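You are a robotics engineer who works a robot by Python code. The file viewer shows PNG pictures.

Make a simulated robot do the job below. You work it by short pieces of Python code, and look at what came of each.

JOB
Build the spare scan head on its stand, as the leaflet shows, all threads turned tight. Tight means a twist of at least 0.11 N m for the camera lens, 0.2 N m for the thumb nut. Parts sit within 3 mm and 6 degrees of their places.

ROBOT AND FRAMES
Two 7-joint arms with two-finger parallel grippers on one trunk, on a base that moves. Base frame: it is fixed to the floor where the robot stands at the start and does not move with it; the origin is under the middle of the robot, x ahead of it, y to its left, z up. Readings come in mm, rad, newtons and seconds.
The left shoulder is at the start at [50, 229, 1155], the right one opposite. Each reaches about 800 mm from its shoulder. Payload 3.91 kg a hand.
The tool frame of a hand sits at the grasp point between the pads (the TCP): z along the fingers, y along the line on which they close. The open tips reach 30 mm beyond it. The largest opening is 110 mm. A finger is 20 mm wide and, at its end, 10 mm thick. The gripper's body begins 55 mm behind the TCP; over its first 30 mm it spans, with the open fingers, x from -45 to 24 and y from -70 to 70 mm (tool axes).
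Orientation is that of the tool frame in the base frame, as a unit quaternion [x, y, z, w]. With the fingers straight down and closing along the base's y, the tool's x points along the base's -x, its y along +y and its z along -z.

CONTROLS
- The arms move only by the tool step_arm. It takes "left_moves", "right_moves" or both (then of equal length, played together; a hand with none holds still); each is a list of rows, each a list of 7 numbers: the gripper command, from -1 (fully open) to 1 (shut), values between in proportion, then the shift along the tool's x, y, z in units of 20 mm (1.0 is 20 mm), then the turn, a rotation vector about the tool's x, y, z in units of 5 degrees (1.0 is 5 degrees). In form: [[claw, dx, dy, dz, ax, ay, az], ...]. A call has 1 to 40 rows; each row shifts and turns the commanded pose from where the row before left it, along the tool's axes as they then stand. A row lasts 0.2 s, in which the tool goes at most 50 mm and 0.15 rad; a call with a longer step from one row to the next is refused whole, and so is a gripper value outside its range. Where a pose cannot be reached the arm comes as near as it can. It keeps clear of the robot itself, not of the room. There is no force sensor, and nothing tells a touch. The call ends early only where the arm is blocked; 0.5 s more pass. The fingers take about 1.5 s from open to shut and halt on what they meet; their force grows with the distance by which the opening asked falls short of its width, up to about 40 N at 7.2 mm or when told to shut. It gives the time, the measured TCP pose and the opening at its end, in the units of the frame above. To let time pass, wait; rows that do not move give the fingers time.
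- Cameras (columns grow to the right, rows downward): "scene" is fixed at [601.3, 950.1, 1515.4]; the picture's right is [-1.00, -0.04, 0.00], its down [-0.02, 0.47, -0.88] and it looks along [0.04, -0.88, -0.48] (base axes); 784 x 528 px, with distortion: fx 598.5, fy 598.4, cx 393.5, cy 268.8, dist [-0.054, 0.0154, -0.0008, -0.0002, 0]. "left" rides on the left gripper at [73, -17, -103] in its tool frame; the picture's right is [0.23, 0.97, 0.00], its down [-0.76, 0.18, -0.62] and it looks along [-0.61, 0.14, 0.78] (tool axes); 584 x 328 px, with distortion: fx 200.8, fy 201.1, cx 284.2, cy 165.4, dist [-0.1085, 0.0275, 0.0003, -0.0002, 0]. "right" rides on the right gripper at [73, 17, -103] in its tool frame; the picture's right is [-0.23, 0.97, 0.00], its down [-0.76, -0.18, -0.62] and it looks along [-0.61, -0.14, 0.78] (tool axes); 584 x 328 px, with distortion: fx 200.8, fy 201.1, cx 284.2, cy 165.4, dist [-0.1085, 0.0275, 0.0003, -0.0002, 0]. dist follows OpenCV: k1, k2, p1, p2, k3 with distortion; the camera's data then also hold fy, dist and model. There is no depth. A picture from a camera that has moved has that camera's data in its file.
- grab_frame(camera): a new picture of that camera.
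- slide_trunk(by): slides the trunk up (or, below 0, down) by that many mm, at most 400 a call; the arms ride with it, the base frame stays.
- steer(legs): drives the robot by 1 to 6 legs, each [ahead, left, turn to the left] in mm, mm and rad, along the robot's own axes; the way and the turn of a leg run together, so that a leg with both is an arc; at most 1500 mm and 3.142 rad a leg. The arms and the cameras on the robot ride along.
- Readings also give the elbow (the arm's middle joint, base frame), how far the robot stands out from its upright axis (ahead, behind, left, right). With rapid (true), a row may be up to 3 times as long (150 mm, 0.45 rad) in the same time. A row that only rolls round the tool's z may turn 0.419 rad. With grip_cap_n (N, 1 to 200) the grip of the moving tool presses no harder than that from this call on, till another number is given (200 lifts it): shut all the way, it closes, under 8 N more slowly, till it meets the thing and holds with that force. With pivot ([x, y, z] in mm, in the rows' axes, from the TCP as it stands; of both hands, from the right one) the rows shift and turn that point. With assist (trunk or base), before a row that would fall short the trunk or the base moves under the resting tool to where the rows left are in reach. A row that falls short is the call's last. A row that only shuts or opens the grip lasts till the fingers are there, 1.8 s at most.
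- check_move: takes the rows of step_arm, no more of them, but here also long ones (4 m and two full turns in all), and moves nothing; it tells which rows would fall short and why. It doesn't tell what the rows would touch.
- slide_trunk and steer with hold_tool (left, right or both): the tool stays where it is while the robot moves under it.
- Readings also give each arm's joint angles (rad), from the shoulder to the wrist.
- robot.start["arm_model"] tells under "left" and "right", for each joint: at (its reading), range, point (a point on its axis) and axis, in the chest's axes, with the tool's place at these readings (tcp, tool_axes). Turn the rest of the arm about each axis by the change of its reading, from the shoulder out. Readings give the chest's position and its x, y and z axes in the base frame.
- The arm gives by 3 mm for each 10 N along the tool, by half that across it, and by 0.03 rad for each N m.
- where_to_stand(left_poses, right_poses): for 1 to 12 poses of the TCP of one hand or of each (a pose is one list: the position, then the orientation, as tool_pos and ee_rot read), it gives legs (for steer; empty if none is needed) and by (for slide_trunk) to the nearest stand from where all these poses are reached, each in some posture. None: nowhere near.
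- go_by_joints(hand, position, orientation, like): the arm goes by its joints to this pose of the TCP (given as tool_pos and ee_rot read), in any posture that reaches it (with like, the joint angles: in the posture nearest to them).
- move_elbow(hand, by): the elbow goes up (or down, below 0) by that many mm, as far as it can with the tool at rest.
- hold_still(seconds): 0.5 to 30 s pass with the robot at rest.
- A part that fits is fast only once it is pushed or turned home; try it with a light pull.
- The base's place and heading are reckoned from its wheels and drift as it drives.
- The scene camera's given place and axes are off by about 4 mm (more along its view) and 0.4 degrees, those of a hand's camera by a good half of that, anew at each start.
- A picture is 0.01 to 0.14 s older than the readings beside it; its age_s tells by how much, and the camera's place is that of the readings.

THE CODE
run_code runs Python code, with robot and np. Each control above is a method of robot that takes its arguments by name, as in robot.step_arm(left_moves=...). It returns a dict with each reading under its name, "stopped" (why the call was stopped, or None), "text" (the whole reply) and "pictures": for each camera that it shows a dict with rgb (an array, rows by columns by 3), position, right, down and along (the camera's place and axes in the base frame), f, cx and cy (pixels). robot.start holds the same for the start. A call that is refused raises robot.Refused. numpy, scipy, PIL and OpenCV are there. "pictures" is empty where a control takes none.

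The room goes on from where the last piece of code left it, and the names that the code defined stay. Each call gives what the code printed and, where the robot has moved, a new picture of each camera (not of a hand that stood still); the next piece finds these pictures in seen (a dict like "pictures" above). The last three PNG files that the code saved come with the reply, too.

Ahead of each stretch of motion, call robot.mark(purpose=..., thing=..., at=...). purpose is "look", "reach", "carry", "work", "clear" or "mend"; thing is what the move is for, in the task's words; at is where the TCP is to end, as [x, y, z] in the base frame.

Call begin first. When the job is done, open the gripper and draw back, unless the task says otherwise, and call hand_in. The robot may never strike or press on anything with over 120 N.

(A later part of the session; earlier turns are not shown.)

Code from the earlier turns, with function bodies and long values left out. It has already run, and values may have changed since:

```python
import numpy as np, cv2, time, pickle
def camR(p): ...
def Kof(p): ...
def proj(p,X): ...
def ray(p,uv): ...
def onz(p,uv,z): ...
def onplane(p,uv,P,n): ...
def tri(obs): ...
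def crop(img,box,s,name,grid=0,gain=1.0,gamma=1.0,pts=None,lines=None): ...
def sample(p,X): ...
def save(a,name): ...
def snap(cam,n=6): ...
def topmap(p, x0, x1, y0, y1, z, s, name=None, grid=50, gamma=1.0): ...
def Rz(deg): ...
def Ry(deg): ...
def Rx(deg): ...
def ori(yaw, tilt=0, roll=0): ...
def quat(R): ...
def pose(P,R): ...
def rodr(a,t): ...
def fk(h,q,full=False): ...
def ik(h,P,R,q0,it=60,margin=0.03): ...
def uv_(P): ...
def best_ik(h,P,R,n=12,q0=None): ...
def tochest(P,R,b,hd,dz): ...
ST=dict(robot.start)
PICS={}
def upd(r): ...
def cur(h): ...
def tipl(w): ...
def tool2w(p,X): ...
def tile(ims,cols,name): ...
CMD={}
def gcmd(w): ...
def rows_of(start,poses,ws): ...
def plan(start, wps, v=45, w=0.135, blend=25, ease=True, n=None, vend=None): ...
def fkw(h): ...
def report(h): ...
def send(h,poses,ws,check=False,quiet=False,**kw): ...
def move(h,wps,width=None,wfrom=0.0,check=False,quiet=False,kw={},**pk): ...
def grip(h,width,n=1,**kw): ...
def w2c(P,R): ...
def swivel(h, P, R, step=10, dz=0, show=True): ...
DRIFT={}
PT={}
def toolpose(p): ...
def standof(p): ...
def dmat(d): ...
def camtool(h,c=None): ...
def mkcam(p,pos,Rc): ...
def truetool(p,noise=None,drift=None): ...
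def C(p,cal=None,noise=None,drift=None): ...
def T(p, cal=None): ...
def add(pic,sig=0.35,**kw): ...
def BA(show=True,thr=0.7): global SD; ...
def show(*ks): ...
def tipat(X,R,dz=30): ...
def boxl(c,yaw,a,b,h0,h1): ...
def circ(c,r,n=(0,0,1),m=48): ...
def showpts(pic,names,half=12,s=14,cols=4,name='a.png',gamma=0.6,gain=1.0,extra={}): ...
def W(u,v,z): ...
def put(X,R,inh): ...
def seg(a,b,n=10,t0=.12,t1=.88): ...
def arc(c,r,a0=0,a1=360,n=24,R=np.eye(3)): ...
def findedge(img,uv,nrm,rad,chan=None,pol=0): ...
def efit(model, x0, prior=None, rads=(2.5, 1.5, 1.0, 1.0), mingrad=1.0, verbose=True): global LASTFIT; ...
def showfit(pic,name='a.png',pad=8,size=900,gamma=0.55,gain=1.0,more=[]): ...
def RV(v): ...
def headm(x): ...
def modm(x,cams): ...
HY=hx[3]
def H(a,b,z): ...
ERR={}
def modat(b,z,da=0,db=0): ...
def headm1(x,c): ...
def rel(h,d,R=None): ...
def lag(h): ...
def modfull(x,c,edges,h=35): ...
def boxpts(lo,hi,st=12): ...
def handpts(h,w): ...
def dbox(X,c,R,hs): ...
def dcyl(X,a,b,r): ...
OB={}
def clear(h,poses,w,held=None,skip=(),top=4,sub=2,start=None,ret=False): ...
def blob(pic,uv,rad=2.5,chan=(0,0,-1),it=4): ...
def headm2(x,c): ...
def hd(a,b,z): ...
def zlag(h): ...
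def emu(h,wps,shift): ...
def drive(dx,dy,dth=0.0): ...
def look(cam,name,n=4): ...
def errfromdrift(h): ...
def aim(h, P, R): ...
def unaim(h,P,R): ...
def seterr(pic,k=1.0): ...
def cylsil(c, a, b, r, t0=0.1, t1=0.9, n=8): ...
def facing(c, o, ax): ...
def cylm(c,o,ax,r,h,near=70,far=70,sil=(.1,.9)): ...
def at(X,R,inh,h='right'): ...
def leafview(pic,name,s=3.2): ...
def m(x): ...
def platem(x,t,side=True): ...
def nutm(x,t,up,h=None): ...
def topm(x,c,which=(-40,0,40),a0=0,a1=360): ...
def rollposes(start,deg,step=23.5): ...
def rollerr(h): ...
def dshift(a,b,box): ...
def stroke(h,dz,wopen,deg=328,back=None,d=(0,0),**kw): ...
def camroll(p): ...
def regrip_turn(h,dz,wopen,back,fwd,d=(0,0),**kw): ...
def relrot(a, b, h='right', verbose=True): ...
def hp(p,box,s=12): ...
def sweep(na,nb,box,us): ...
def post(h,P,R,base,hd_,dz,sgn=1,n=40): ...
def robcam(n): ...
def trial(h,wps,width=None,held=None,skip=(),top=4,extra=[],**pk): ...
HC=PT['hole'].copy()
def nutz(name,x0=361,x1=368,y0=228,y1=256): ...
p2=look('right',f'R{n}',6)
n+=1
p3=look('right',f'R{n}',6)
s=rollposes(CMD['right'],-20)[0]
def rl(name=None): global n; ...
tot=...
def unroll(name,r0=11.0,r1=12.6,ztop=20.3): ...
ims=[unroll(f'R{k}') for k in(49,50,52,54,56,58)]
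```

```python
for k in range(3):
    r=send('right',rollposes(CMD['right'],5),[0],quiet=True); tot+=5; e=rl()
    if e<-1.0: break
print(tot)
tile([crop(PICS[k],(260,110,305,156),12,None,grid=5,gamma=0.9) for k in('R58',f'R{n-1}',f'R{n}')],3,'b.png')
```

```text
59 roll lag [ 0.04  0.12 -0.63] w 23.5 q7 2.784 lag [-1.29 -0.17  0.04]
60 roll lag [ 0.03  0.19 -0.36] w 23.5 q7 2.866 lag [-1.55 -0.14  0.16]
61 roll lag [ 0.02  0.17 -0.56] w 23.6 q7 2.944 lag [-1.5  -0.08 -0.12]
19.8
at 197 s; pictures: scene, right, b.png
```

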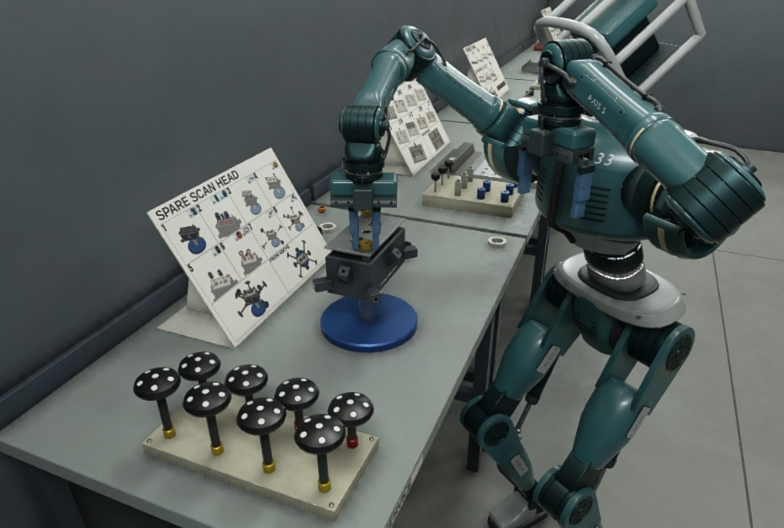

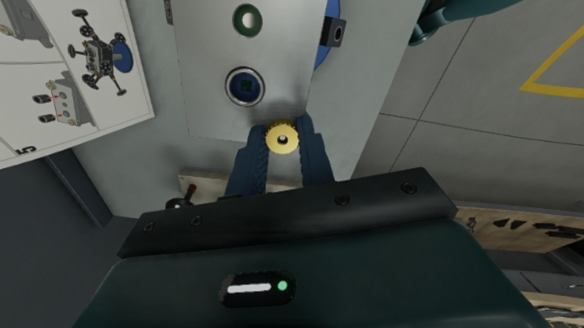

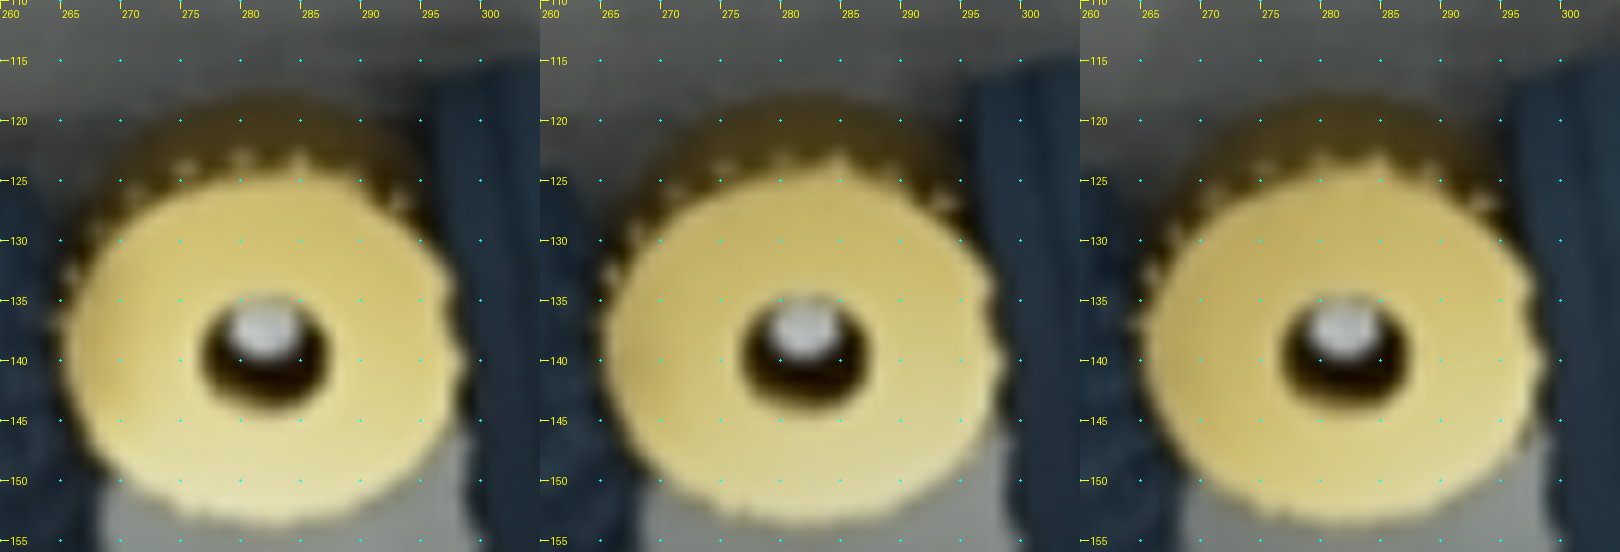

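```python
r=regrip_turn('right',0,31,110,20); tot+=20; e=rl(); first=n
for k in range(4):
    if e<-1.0: break
    r=send('right',rollposes(CMD['right'],20),[0],quiet=True); tot+=20; e=rl()
print(tot)
tile([crop(PICS[f'R{k}'],(260,110,305,156),8,None,grid=5,gamma=0.7) for k in range(first,n+1)],5,'b.png')
```

```text
62 roll lag [ 0.28 -0.14 -0.43] w 23.7 q7 1.48 lag [-1.75  0.72  0.23]
63 roll lag [ 0.14 -0.07 -0.39] w 23.7 q7 1.805 lag [-1.73  0.72  0.52]
64 roll lag [ 0.37 -0.22 -0.43] w 23.8 q7 2.135 lag [-0.97  0.04  0.34]
65 roll lag [ 0.31 -0.09 -0.52] w 23.6 q7 2.463 lag [-1.39  0.02  0.39]
66 roll lag [-0.11 -0.26 -0.58] w 23.7 q7 2.782 lag [-1.38 -0.42 -0.16]
119.8
at 203 s; pictures: scene, right, b.png
```

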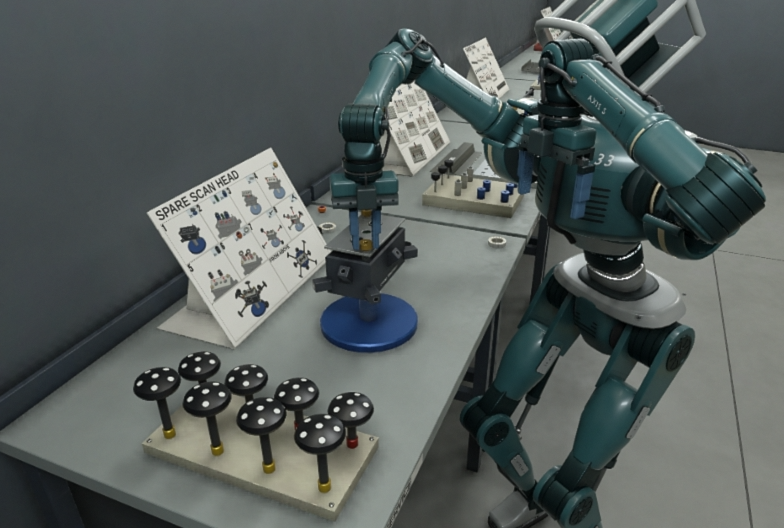

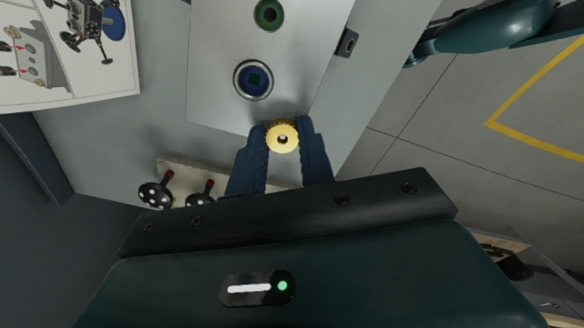

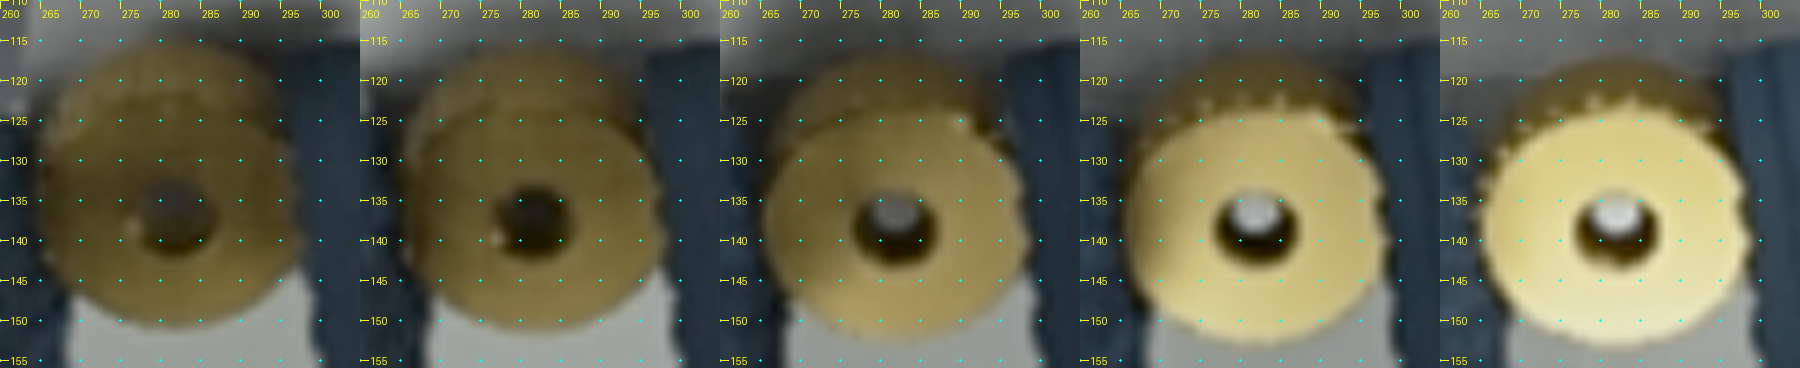

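```python
pa=PICS[f'R{n}']
robot.mark(purpose='clear',thing='second thumb nut',at=list(CMD['right'][0]+[0,0,25]))
r=grip('right',33,grip_cap_n=200); n+=1; p3=look('right',f'R{n}',4); x=relrot(pa['name'],p3['name'])
t=T(p3); c=C(p3); up=c['R'].T@[0,0,1]
xn=efit(lambda x:nutm(x,t,up),np.r_[0,0.5,20.3,12.3,9],prior=[3,3,.2,.2,.5],rads=(3,2,1,1))
OB['studs']=lambda X:np.minimum(dcyl(X,H(-30,70,19),H(-30,70,33),12),dcyl(X,H(30,-70,19),H(30,-70,33),12))
P0,R0_=CMD['right']; y0=np.degrees(np.arctan2(-R0_[1,0],-R0_[0,0]))-360; print(y0)
Pn=P0+R0_@[xn[0]-0.6,xn[1]-0.2,0]+Rz(-DRIFT[3][2])@hd(60,-140,0)
R1_=ori(y0+85)
wps=[(P0+[0,0,24],R0_),(Pn+[0,0,24],R1_),(Pn,R1_)]
if trial('right',wps,width=33,blend=8,w=0.3,v=35,extra=rollposes((Pn,R1_),100)):
    robot.mark(purpose='mend',thing='first thumb nut',at=list(Pn))
    r=move('right',wps,blend=8,w=0.3,v=35,kw=dict(rapid=True))
    n+=1; p=look('right',f'R{n}'); t=T(p); up=C(p)['R'].T@[0,0,1]
    xn=efit(lambda x:nutm(x,t,up),np.r_[0,0,20.3,12.3,9],prior=[3,3,.2,.2,.5],rads=(4,2,1,1)); showfit(p['name'],'a.png',size=500,pad=14)
```

```text
right t=203.5 P=[ 685.9    6.3 1083.4] err=[-1.09 -0.49 -0.26] rot_err(deg,tool)=[-0.06 -0.25 -0.09] fk-cmd=[-0.87  0.14  0.88] w=32.7 q=[ 2.27  0.34 -2.22  1.48 -0.86  1.32  2.79] elbow=[628.2, -282.6, 1335.3] chest=[213.3, -181.6, 1153.2] stopped=None
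R66 R67 turn(deg, tool) [-0.03 -0.01  0.62] shift [ 0.17 -0.39  0.24] n 96
fit [-0.62  0.03 20.3  12.23 10.72] sd [0.16 0.07 0.2  0.07 0.42]
  per-curve mean/rms/used [(0.07, 0.32, 11), (0.01, 0.06, 14), (0.02, 0.26, 3), (-0.11, 0.4, 4)]
-258.32055533755243
clearance: [('studs', (3.2, 11, 'tip')), ('mod1', (6.2, 8, 'tip')), ('head', (26.2, 8, 'tip')), ('table', (215.7, 13, 'tip'))]
13 rows: every row is in reach
right t=205.6 P=[ 698.9 -144.7 1083.8] err=[-0.29 -0.9   0.14] rot_err(deg,tool)=[-0.11 -0.12 -0.09] fk-cmd=[-0.69 -1.05 -0.26] w=32.7 q=[ 2.31  0.88 -2.12  1.88 -1.13  1.5   1.34] elbow=[646.9, -438.5, 1287.1] chest=[213.4, -182.3, 1153.6] stopped=None
fit [ 0.1  -0.13 20.31 12.17  9.72] sd [0.17 0.09 0.2  0.09 0.52]
  per-curve mean/rms/used [(0.0, 0.11, 12), (-0.01, 0.12, 14), (0.35, 0.1, 2), (-0.01, 0.19, 4)]
at 206 s; pictures: scene, right, a.png
```

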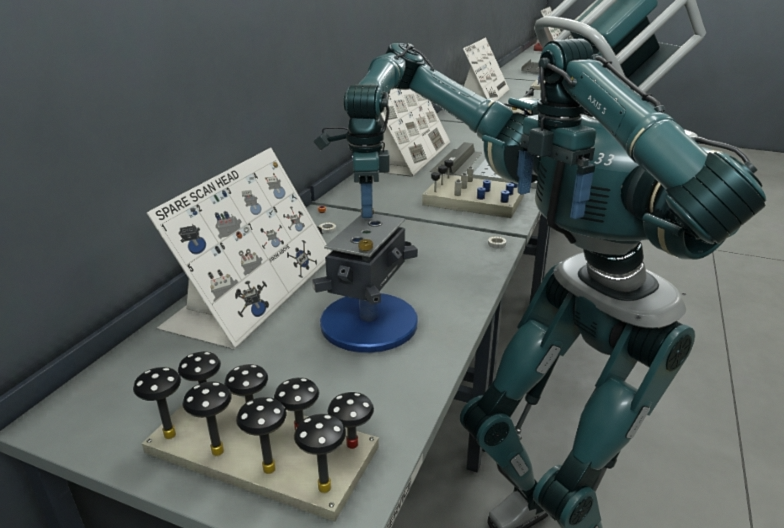

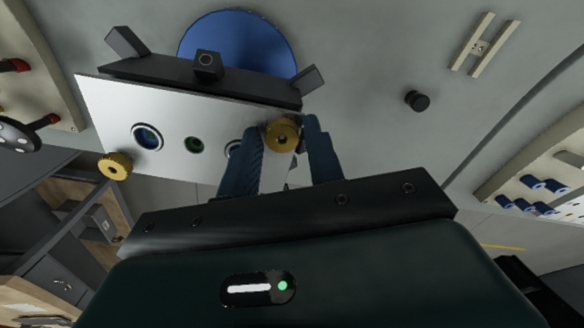

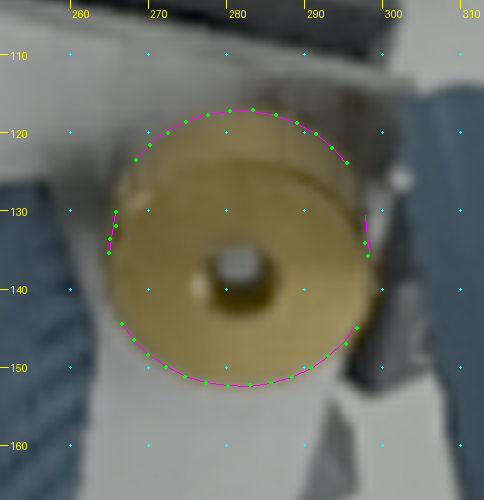

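```python
robot.mark(purpose='work',thing='first thumb nut',at=list(CMD['right'][0]))
s=CMD['right']; ps=[s]+rollposes(s,84,17)
r=send('right',ps,[0]*len(ps),quiet=True); e=rl(); a=n
r=send('right',rollposes(CMD['right'],6),[0],quiet=True); e=rl()
tile([crop(PICS[f'R{k}'],(260,110,305,156),12,None,grid=5,gamma=0.8) for k in(a,n)],2,'b.png')
```

```text
69 roll lag [-0.08 -0.01 -0.47] w 23.5 q7 2.768 lag [-1.76  0.58  0.82]
70 roll lag [ 0.    0.14 -0.35] w 23.5 q7 2.873 lag [-1.44  0.89  1.1 ]
at 208 s; pictures: scene, right, b.png
```

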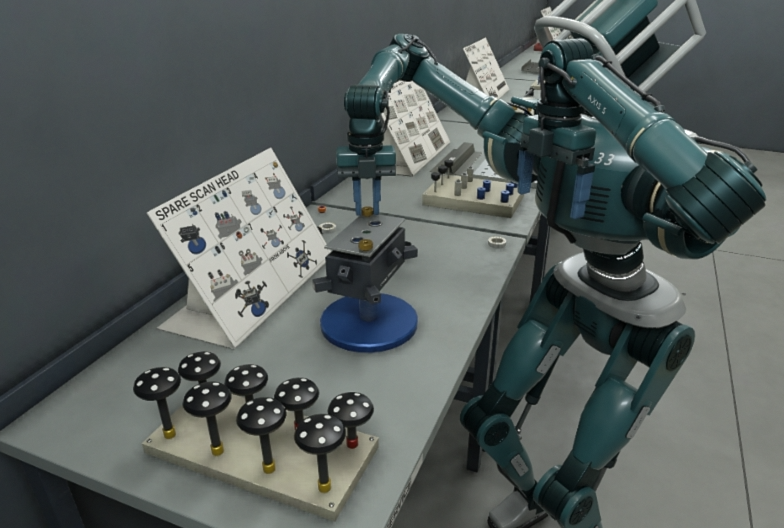

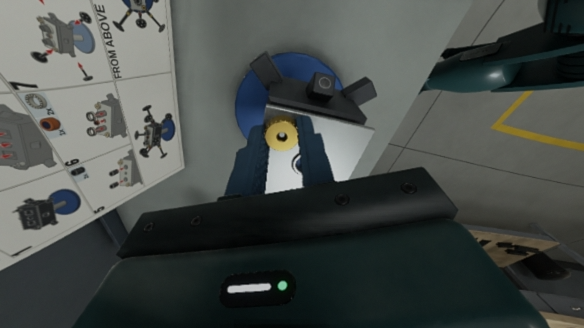

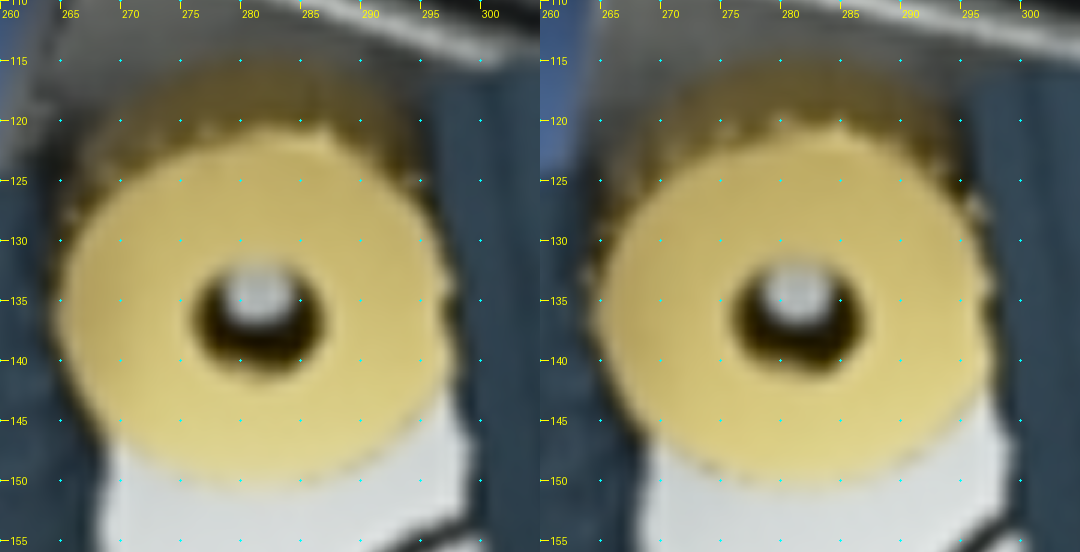

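```python
a=crop(PICS['R19'],(55,55,160,140),7,None,grid=10,gamma=0.4); b=crop(PICS['R3'],(462,45,567,130),7,None,grid=10,gamma=0.4)
e=crop(PICS['R14'],(405,115,480,185),8.5,None,grid=10,gamma=0.4); f=crop(PICS['R68'],(395,80,440,120),14,None,grid=10,gamma=0.4)
tile([a,b,e,f],2,'a.png')
crop(PICS['R28'],(0,120,140,260),8,'b.png',gamma=0.8)
```

```text
at 208 s; pictures: a.png, b.png
```

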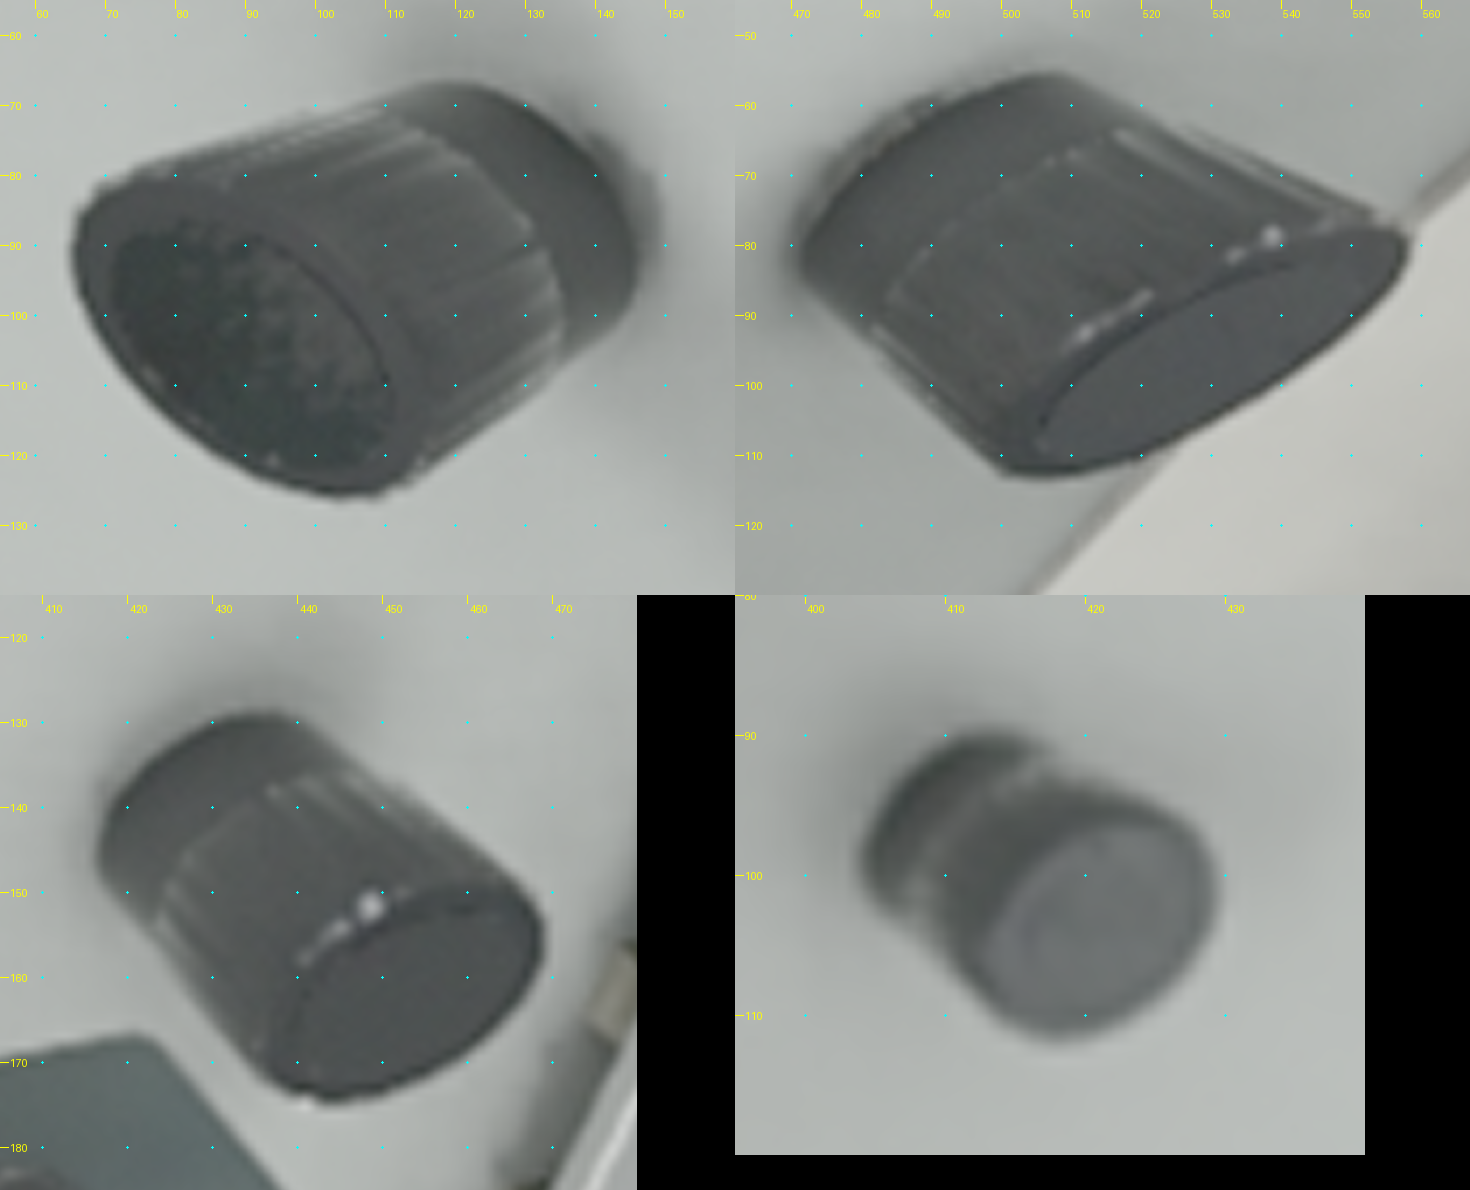

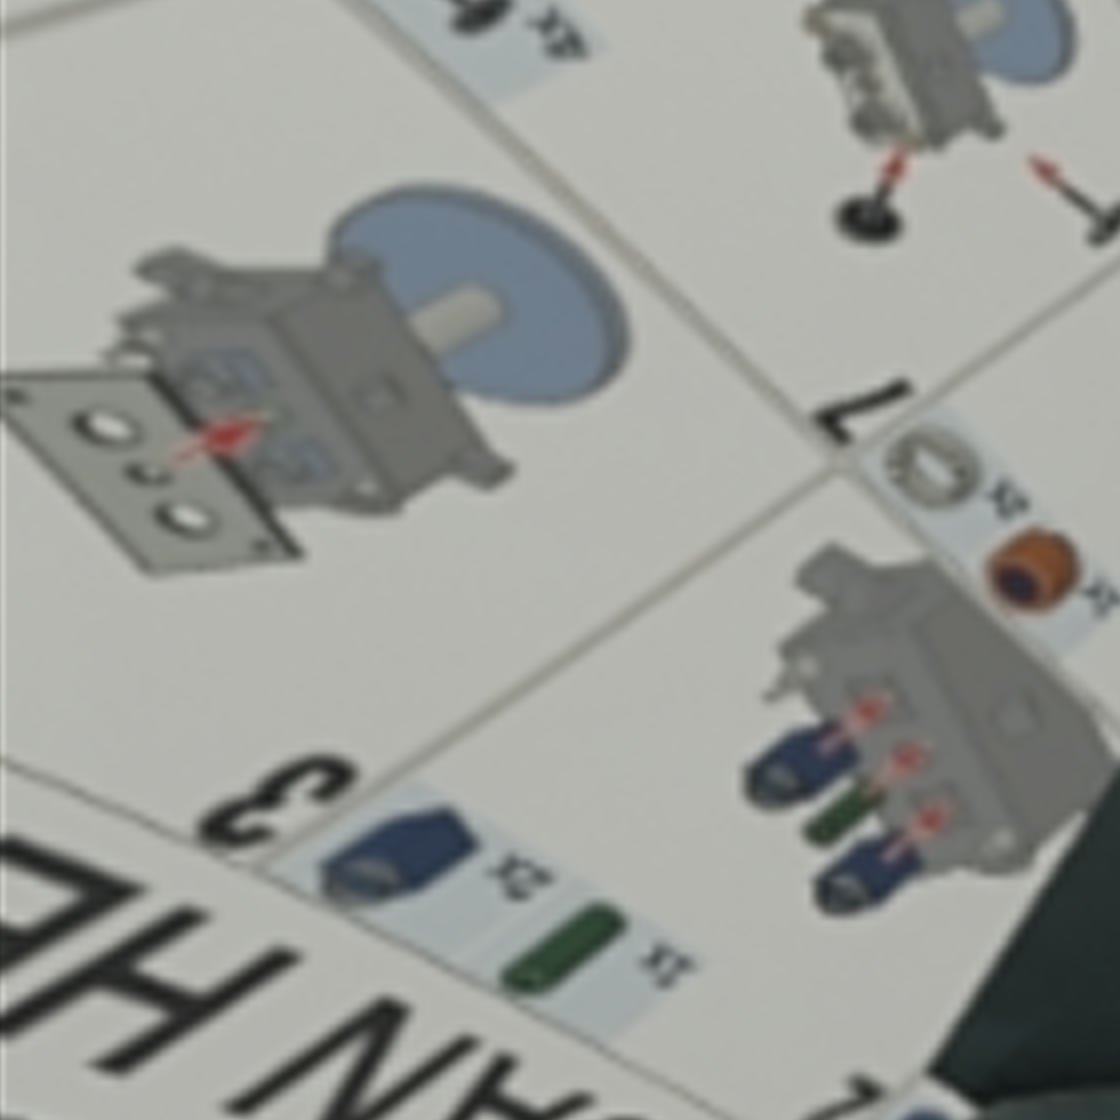

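```python
Z=np.array([0,0,1.])
def lensm(x,cams,up=Z):
    out=[]
    for c in cams:
        tp=x[:3]; F=facing(c,tp,up)
        out+=cylsil(c,tp-up*19,tp,x[3],n=6)+[(c,arc(tp,x[3]-0.3,115,245,12,F)),(c,arc(tp-up*x[4],x[5],-55,55,12,F))]
    return out
xa=efit(lambda x:lensm(x,[C('R19'),C('R14'),C('R13'),C('R68')]),[629,-374,876.5,15,32,14.5],prior=[3,3,2,1,3,1],rads=(4,2,1,1)); i1=showfit('R19',None,size=500); i2=showfit('R14',None,size=500)
xb=efit(lambda x:lensm(x,[C('R2'),C('R3'),C('R26')]),np.r_[PT['lens2'][:2],xa[2:]],prior=[3,3,.3,1,3,1],rads=(4,2,1,1)); i3=showfit('R3',None,size=500)
tile([i1,i2,i3],3,'a.png')
LENS1=xa[:3].copy(); LENS2=xb[:3].copy()
```

```text
fit [ 628.86 -376.74  875.26   14.68   32.76   14.17] sd [0.05 0.04 0.07 0.04 0.4  0.28]
  per-curve mean/rms/used [(-0.16, 0.11, 6), (-0.06, 0.34, 6), (0.16, 0.12, 12), (0.0, 0.31, 12), (-0.3, 0.05, 6), (-0.21, 0.21, 6), (-0.13, 0.2, 12), (0.11, 0.1, 12), (-0.0, 0.11, 6), (-0.45, 0.07, 6), (0.01, 0.1, 12), (-0.5, 0.17, 12), (0.29, 0.24, 6), (-0.06, 0.2, 6), (-0.09, 0.16, 12), (-0.2, 0.18, 12)]
fit [ 864.54 -455.41  876.04   14.53   33.18   13.91] sd [0.1  0.07 0.1  0.04 0.31 0.27]
  per-curve mean/rms/used [(0.21, 0.26, 6), (-0.14, 0.17, 6), (-0.2, 0.07, 12), (0.0, 0.11, 12), (-0.17, 0.05, 5), (0.21, 0.07, 6), (0.2, 0.14, 12), (0.1, 0.19, 12), (0.2, 0.24, 6), (-0.2, 0.12, 6), (-0.2, 0.13, 12), (-0.2, 0.08, 12)]
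at 208 s; pictures: a.png
```

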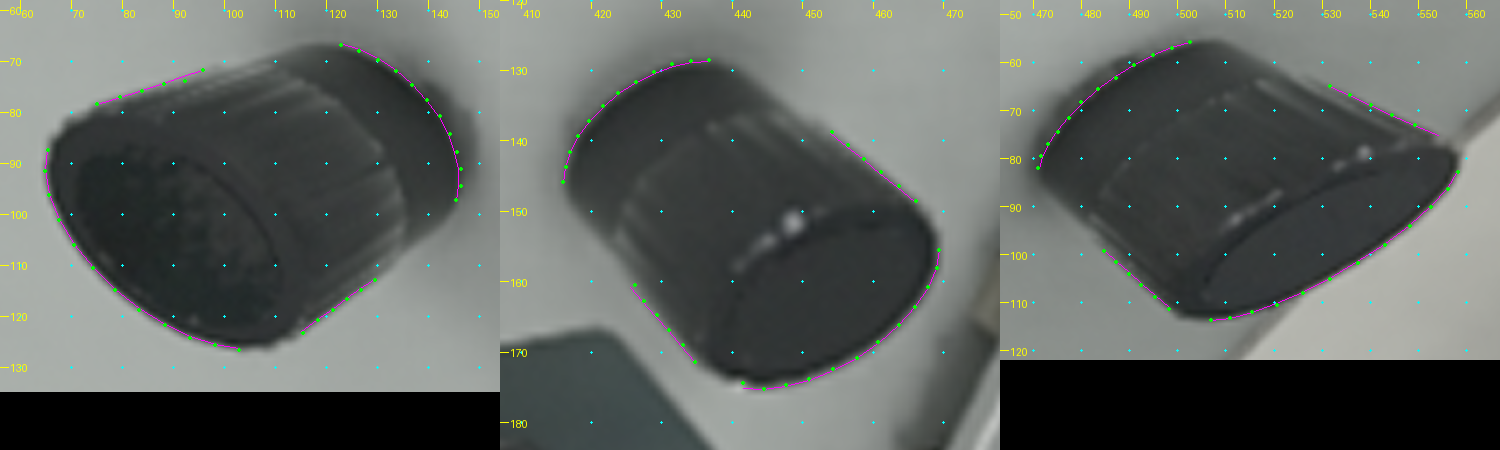

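```python
robot.mark(purpose='clear',thing='first thumb nut',at=list(CMD['right'][0]+[0,0,90]))
r=grip('right',35,quiet=True)
z_before=ST['chest position'][2]; Pb=cur('right')[0]
r=upd(robot.slide_trunk(by=90)); print(r['text'])
n+=1; p=look('right',f'R{n}'); pl=look('left',f'L{n}')
print(toolpose(p)[0]-CMD['right'][0])
CMD['right']=(CMD['right'][0]+[0,0,90],CMD['right'][1]); CMD['left']=toolpose(pl)
ERR['right']=(np.zeros(3),np.eye(3)); seterr(p['name'],0.7); print(ERR['right'][0])
P0,R0_=CMD['right']; y0=np.degrees(np.arctan2(-R0_[1,0],-R0_[0,0]))-360; print(y0)
del OB['lens1']
Rg=ori(15); g=aim('right',*tipat(LENS1-[0,0,14],Rg))
wps=[(P0+hd(5,-90,-15),ori(y0+100)),(g[0]+[35,35,170],ori(y0+205)),(g[0]+[0,0,45],g[1]),g]
ok=trial('right',wps,width=45,blend=14,w=0.38,v=40)
```

```text
t: 210.2
left_tool_pos: [383.7, 52.2, 1278.9]
left_ee_rot: [-0.295, 0.956, 0.001, -0.001]
left_width: 109.9
left_joint angles: [1.988, 0.553, -1.159, 2.08, 2.225, -1.899, 1.717]
left_elbow: [247.3, 296.4, 1362.4]
right_tool_pos: [696.8, -144.9, 1172.8]
right_ee_rot: [0.745, -0.667, 0.0, 0.002]
right_width: 35.4
right_joint angles: [2.405, 0.833, -2.246, 1.885, -1.068, 1.426, 2.882]
right_elbow: [635.9, -437.1, 1398.1]
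trunk travel left (down, up): [-463.0, 40.0]
robot x, y, heading: [214.1, -184.2, 0.593]
stands out: [483.0, 295.0, 443.0, 521.0]
chest position: [213.9, -182.2, 1242.5]
chest axes: [[0.8272, 0.5619, -0.0002], [-0.5619, 0.8272, 0.0], [0.0002, 0.0001, 1.0]]
[-1.59 -0.88 89.2 ]
[-1.11 -0.62 -0.56]
-263.32055533755243
clearance: [('table', (23.3, 16, 'tip')), ('studs', (74.1, 4, 'tip')), ('mod1', (86.3, 4, 'tip')), ('head', (105.5, 6, 'tip'))]
16 rows: every row is in reach
at 210 s; pictures: scene, right, left
```

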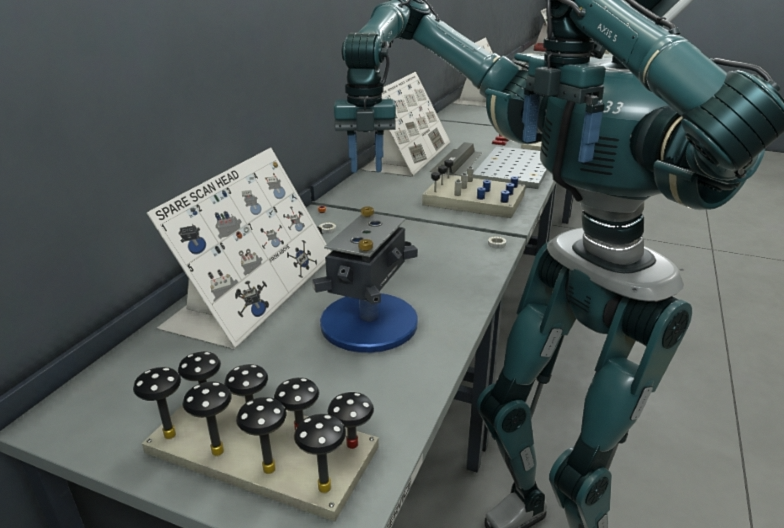

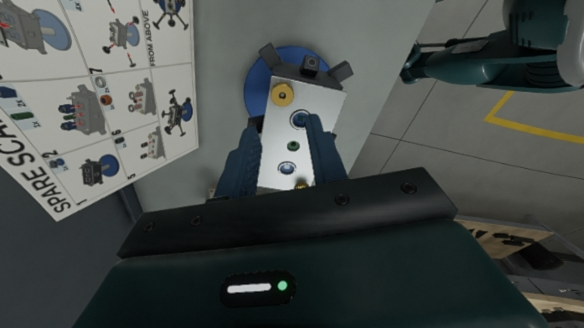

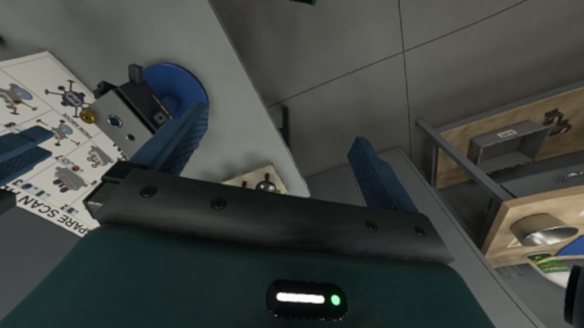

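```python
robot.mark(purpose='reach',thing='camera lens',at=list(g[0]))
r=move('right',wps,width=45,blend=14,w=0.38,v=40,kw=dict(rapid=True))
n+=1; p=look('right',f'R{n}'); c=C(p); t=T(p); up=c['R'].T@Z; top=c['R'].T@(LENS1-c['P']); print(top)
xl=efit(lambda x:lensm(x,[t],up),np.r_[top,14.65,32.8,14.1],prior=[3,3,.3,.2,.5,.2],rads=(4,2,1,1)); showfit(p['name'],'a.png',size=600,pad=14,gamma=.45)
```

```text
right t=213.8 P=[ 631.  -371.8  893. ] err=[-0.01 -0.05  1.18] rot_err(deg,tool)=[0.18 0.1  0.05] fk-cmd=[-1.31 -0.59  0.55] w=45.7 q=[ 1.64  1.71 -2.31  2.25 -2.04  1.08 -2.15] elbow=[539.5, -614.9, 1233.1] chest=[212.7, -182.1, 1248.3] stopped=None
[ 0.81 -0.41 17.18]
fit [ 0.5  -0.44 17.23 14.64 32.51 13.98] sd [0.2  0.07 0.3  0.06 0.47 0.16]
  per-curve mean/rms/used [(-0.09, 0.05, 5), (-0.1, 0.35, 6), (-0.01, 0.1, 12), (-0.0, 0.11, 12)]
at 214 s; pictures: scene, right, a.png
```

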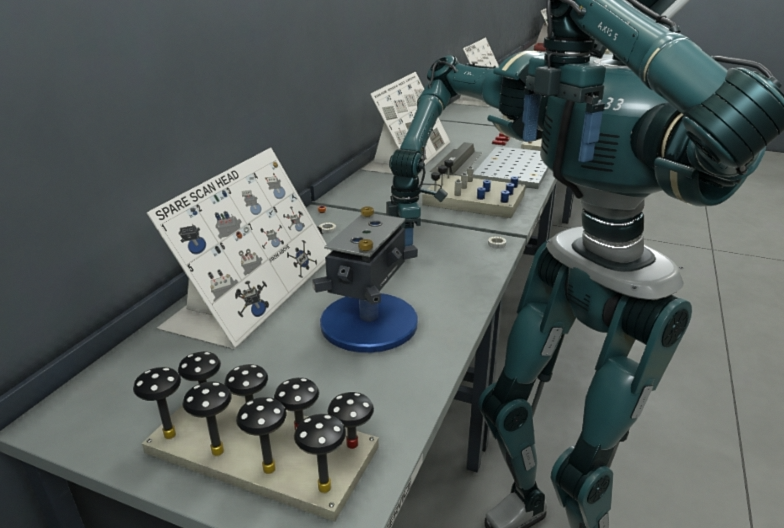

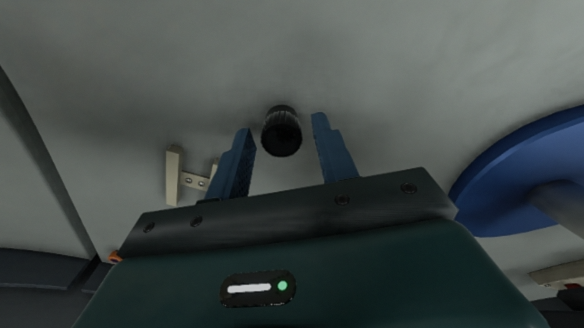

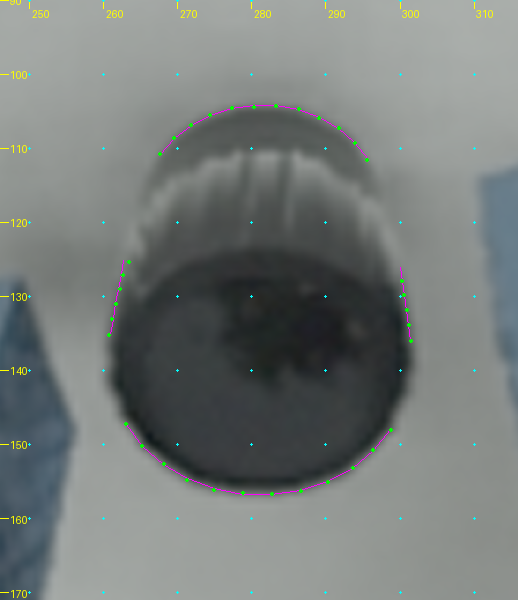

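```python
r=grip('right',0,grip_cap_n=25)
n+=1; p=look('right',f'R{n}'); t=T(p)
def lensh(x,t): return lensm(x,[t],up)[2:]
xl=efit(lambda x:lensh(x,t),np.r_[xl[0],0,xl[2:]],prior=[2,2,.1,.1,.2,.1])
lP=np.array([xl[0],0.0,xl[2]+35.5]); held=np.concatenate([arc([0,0,z],14.7,n=12) for z in(17,35,49)]+[arc([0,0,53],10,n=8)])
ERR['right']=(np.array([-0.8,-0.2,0.3]),np.eye(3))
Rt=ori(66); hv=at(H(0,40,20+20),Rt,lP); P0,R0_=CMD['right']
wps=[(P0+[5,0,70],R0_),(aim('right',W(735,-40,1120),Rt)[0],ori(40)),(hv[0]+hd(5,-35,22),hv[1]),hv]
if trial('right',wps,held=held,blend=16,top=6,extra=rollposes((hv[0]-[0,0,22],hv[1]),330)):
    robot.mark(purpose='carry',thing='camera lens',at=list(at(H(0,40,20),Rt,lP)[0]))
    r=move('right',wps,blend=16)
    n+=1; p=look('right',f'R{n}'); c=C(p); q=look('scene',f'S{n}')
    crop(p,(220,0,360,170),7,'a.png',grid=10,gamma=0.6,lines=[proj(c,arc(H(0,s*40,20),13,0,359)) for s in(-1,1)]+[proj(c,arc(H(0,0,19),8.5,0,359))])
    crop(q,(335,190,385,250),14,'b.png',grid=5,gamma=0.6)
```

```text
right t=214.9 P=[ 631.  -371.8  892.9] err=[-0.01 -0.05  1.08] rot_err(deg,tool)=[0.18 0.1  0.05] fk-cmd=[-1.56 -0.69  0.14] w=28.6 q=[ 1.64  1.71 -2.31  2.25 -2.04  1.08 -2.15] elbow=[539.5, -614.9, 1233.1] chest=[212.8, -182.1, 1248.3] stopped=None
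fit [ 0.36 -0.17 17.23 14.6  32.52 14.01] sd [0.12 0.09 0.1  0.09 0.19 0.09]
  per-curve mean/rms/used [(-0.02, 0.16, 12), (0.01, 0.08, 12)]
clearance: [('mod1', (-2.3, 14, 'held')), ('studs', (8.5, 24, 'tip')), ('table', (12.0, 1, 'held')), ('head', (17.7, 14, 'held')), ('leaflet', (158.0, 1, 'held')), ('lens2', (194.0, 1, 'box'))]
28 rows: every row is in reach
right t=217.9 P=[ 703.8  -29.5 1122.3] err=[-1.69  0.55  2.41] rot_err(deg,tool)=[0.1  0.06 0.3 ] fk-cmd=[-0.95  1.77  1.47] w=28.5 q=[ 1.79  0.6  -1.69  1.6  -1.39  1.58 -2.71] elbow=[688.2, -330.7, 1305.5] chest=[213.4, -181.2, 1249.7] stopped=None
at 218 s; pictures: scene, right, a.png, b.png
```

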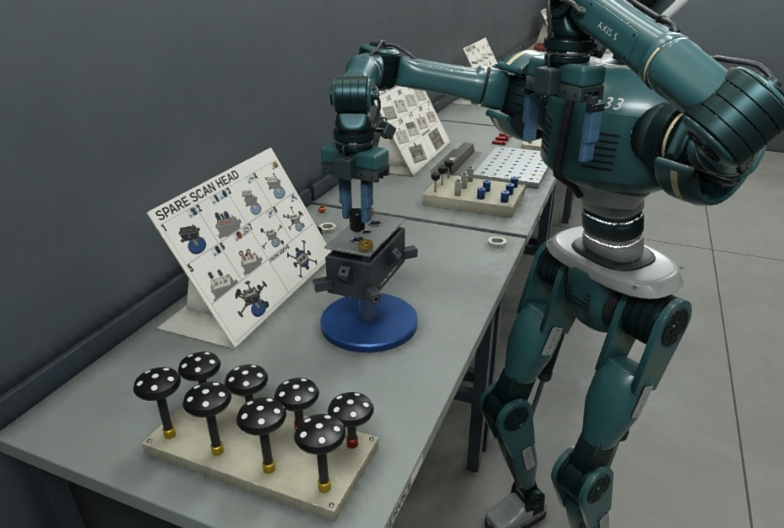

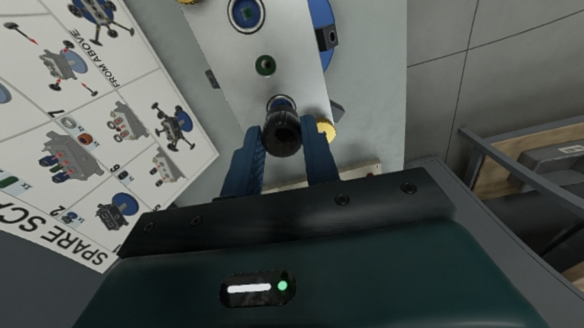

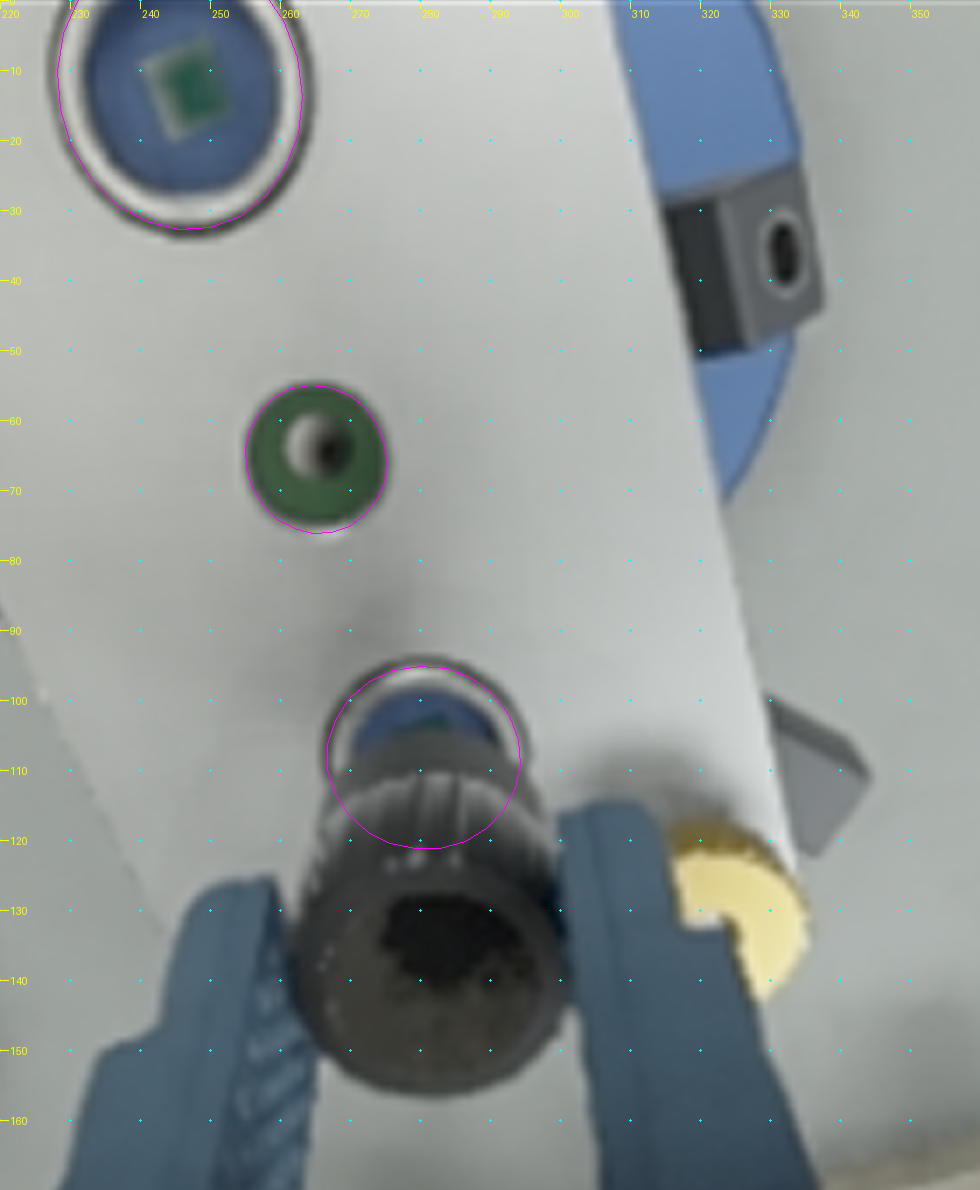

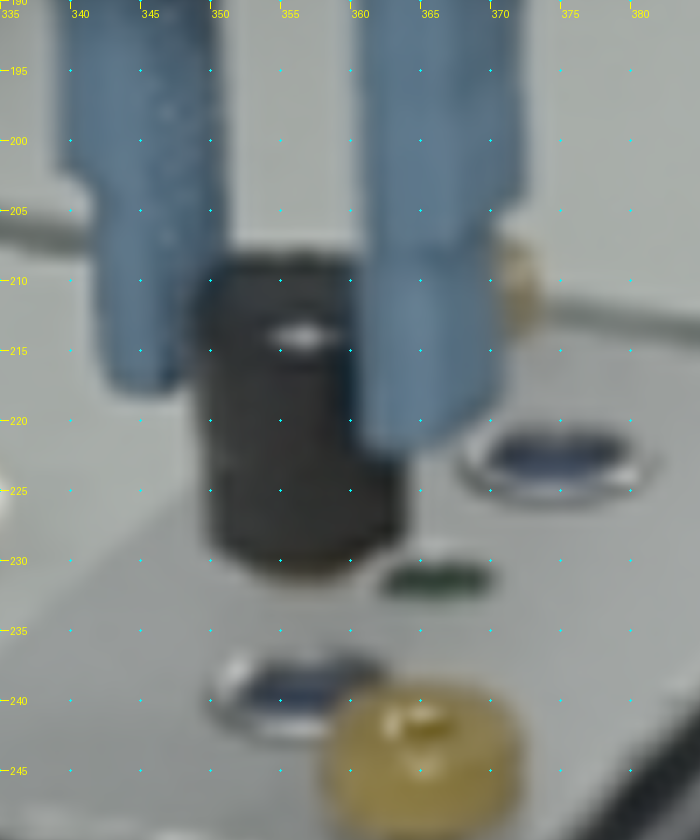

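```python
def facing_arc(c,o,r,a0,a1,n_): return (c,arc(o,r,a0,a1,n_,facing(c,o,Z)))
def m(x):
    o=x[:3]; R=Rz(x[3])
    return [facing_arc(c,o+R@[0,40,20],10.4,-70,70,14),(c,arc(o+R@[0,0,19],8.5,n=16)),facing_arc(c,o+R@[0,-40,20],10.4,80,280,16)]
R_far=Rz(HY)@Rz(90)
def m(x):
    o=x[:3]; R=Rz(x[3])
    return [facing_arc(c,o+R@[0,40,20],10.4,-70,70,14),(c,arc(o+R@[0,0,19],8.5,n=16)),(c,arc(o+R@[0,-40,20],10.4,-10,190,16,R))]
h=efit(m,np.r_[HC,HY],prior=[1.5,1.5,.5,.15]); showfit(p['name'],'a.png',size=700)
mt=c['R'].T@(h[:3]+Rz(h[3])@[0,40,20]-c['P']); print('mount in tool',mt)
t=T(p); xl=efit(lambda x:lensh(x,t),xl,prior=[2,2,.1,.1,.2,.1])
```

```text
fit [ 692.71  -73.5  1027.42  -19.26] sd [0.09 0.08 0.39 0.13]
  per-curve mean/rms/used [(-0.07, 0.37, 14), (0.09, 0.35, 16), (0.12, 0.24, 11)]
mount in tool [ 0.86 -1.2  74.48]
fit [ 0.29 -0.09 17.23 14.6  32.54 14.  ] sd [0.13 0.11 0.1  0.08 0.19 0.09]
  per-curve mean/rms/used [(-0.01, 0.11, 12), (0.01, 0.29, 10)]
at 218 s; pictures: a.png
```

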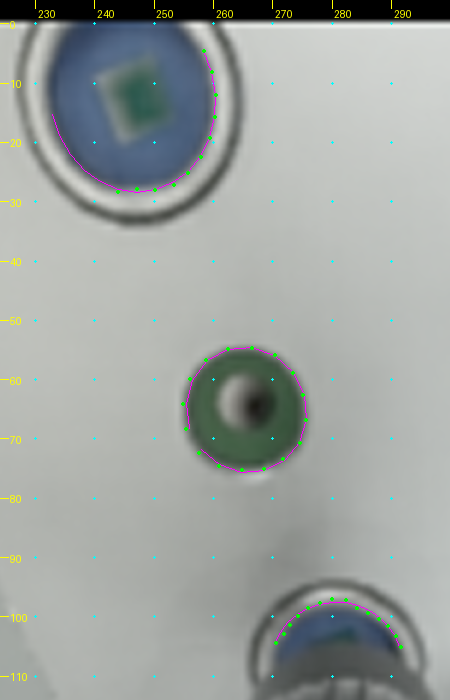

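```python
p0,R_=CMD['right']; d=R_@[0.55,-1.1,0]; z0=zlag('right'); R2_=R_@Rz(-12)
ps=plan(CMD['right'],[(p0+d+[0,0,-12],R2_),(p0+d+[0,0,-25],R2_)],v=7,blend=3)
r=send('right',ps,[0]*len(ps)); print(zlag('right')-z0)
def lensstate(b,tag=''):
    global n
    n+=1; p=look('right',f'R{n}',2); q=look('scene',f'S{n}',4); c=C(p); t=T(p)
    h_=efit(lambda x:[(c,arc(x[:3]+[0,0,19],8.5,n=16)),(c,arc(x[:3]+Rz(h[3])@[0,-b,20],10.4,n=20))],h[:3],prior=[1,1,.5],verbose=False)
    mt=c['R'].T@(h_+Rz(h[3])@[0,b,20]-c['P']); x=efit(lambda x:lensh(x,t),xl,prior=[2,2,.6,.03,.1,.03],verbose=False)
    uv=proj(C('S0'),H(0,b,52)); x0=int(round(uv[0])); y0=int(uv[1])-12; a=q['rgb'].mean(2)[y0:y0+14,x0-2:x0+3].mean(1); hf=(a[:3].mean()+a.min())/2; i=np.where(a<hf)[0][0]
    print(n,'lag',zlag('right'),'roll',camroll(p)[2].round(2),'q7',ST['right_joint angles'][6],'w',ST['right_width'],'mount in tool',mt,'lens',x[:3],'scene top',round(y0+i-1+(a[i-1]-hf)/(a[i-1]-a[i]),2))
    return p,q,mt
p,q,mt=lensstate(40)
a=crop(p,(240,50,330,170),6,None,grid=10,gamma=0.5); b=crop(q,(335,205,385,255),14,None,grid=5,gamma=0.6); tile([a,b],2,'a.png')
print(proj(C('S0'),np.array([H(0,40,z) for z in(20,52,56)])))
```

```text
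right t=219.2 P=[ 704.6  -30.2 1102.6] err=[-1.68  0.8   7.71] rot_err(deg,tool)=[ 0.15 -0.18  0.32] fk-cmd=[-1.09  1.34  6.58] w=28.5 q=[ 1.76  0.61 -1.71  1.61 -1.42  1.54 -2.92] elbow=[690.8, -330.3, 1299.5] chest=[212.9, -181.8, 1249.3] stopped=None
[-0.06 -0.09  5.21]
75 lag [-1.38  1.07  7.14] roll 0.28 q7 -2.918 w 28.5 mount in tool [ 0.55 -0.51 54.39] lens [ 3.93  0.64 12.19] scene top 217.57
[[357.41 239.34]
 [356.89 223.36]
 [356.82 221.33]]
at 219 s; pictures: scene, right, a.png
```

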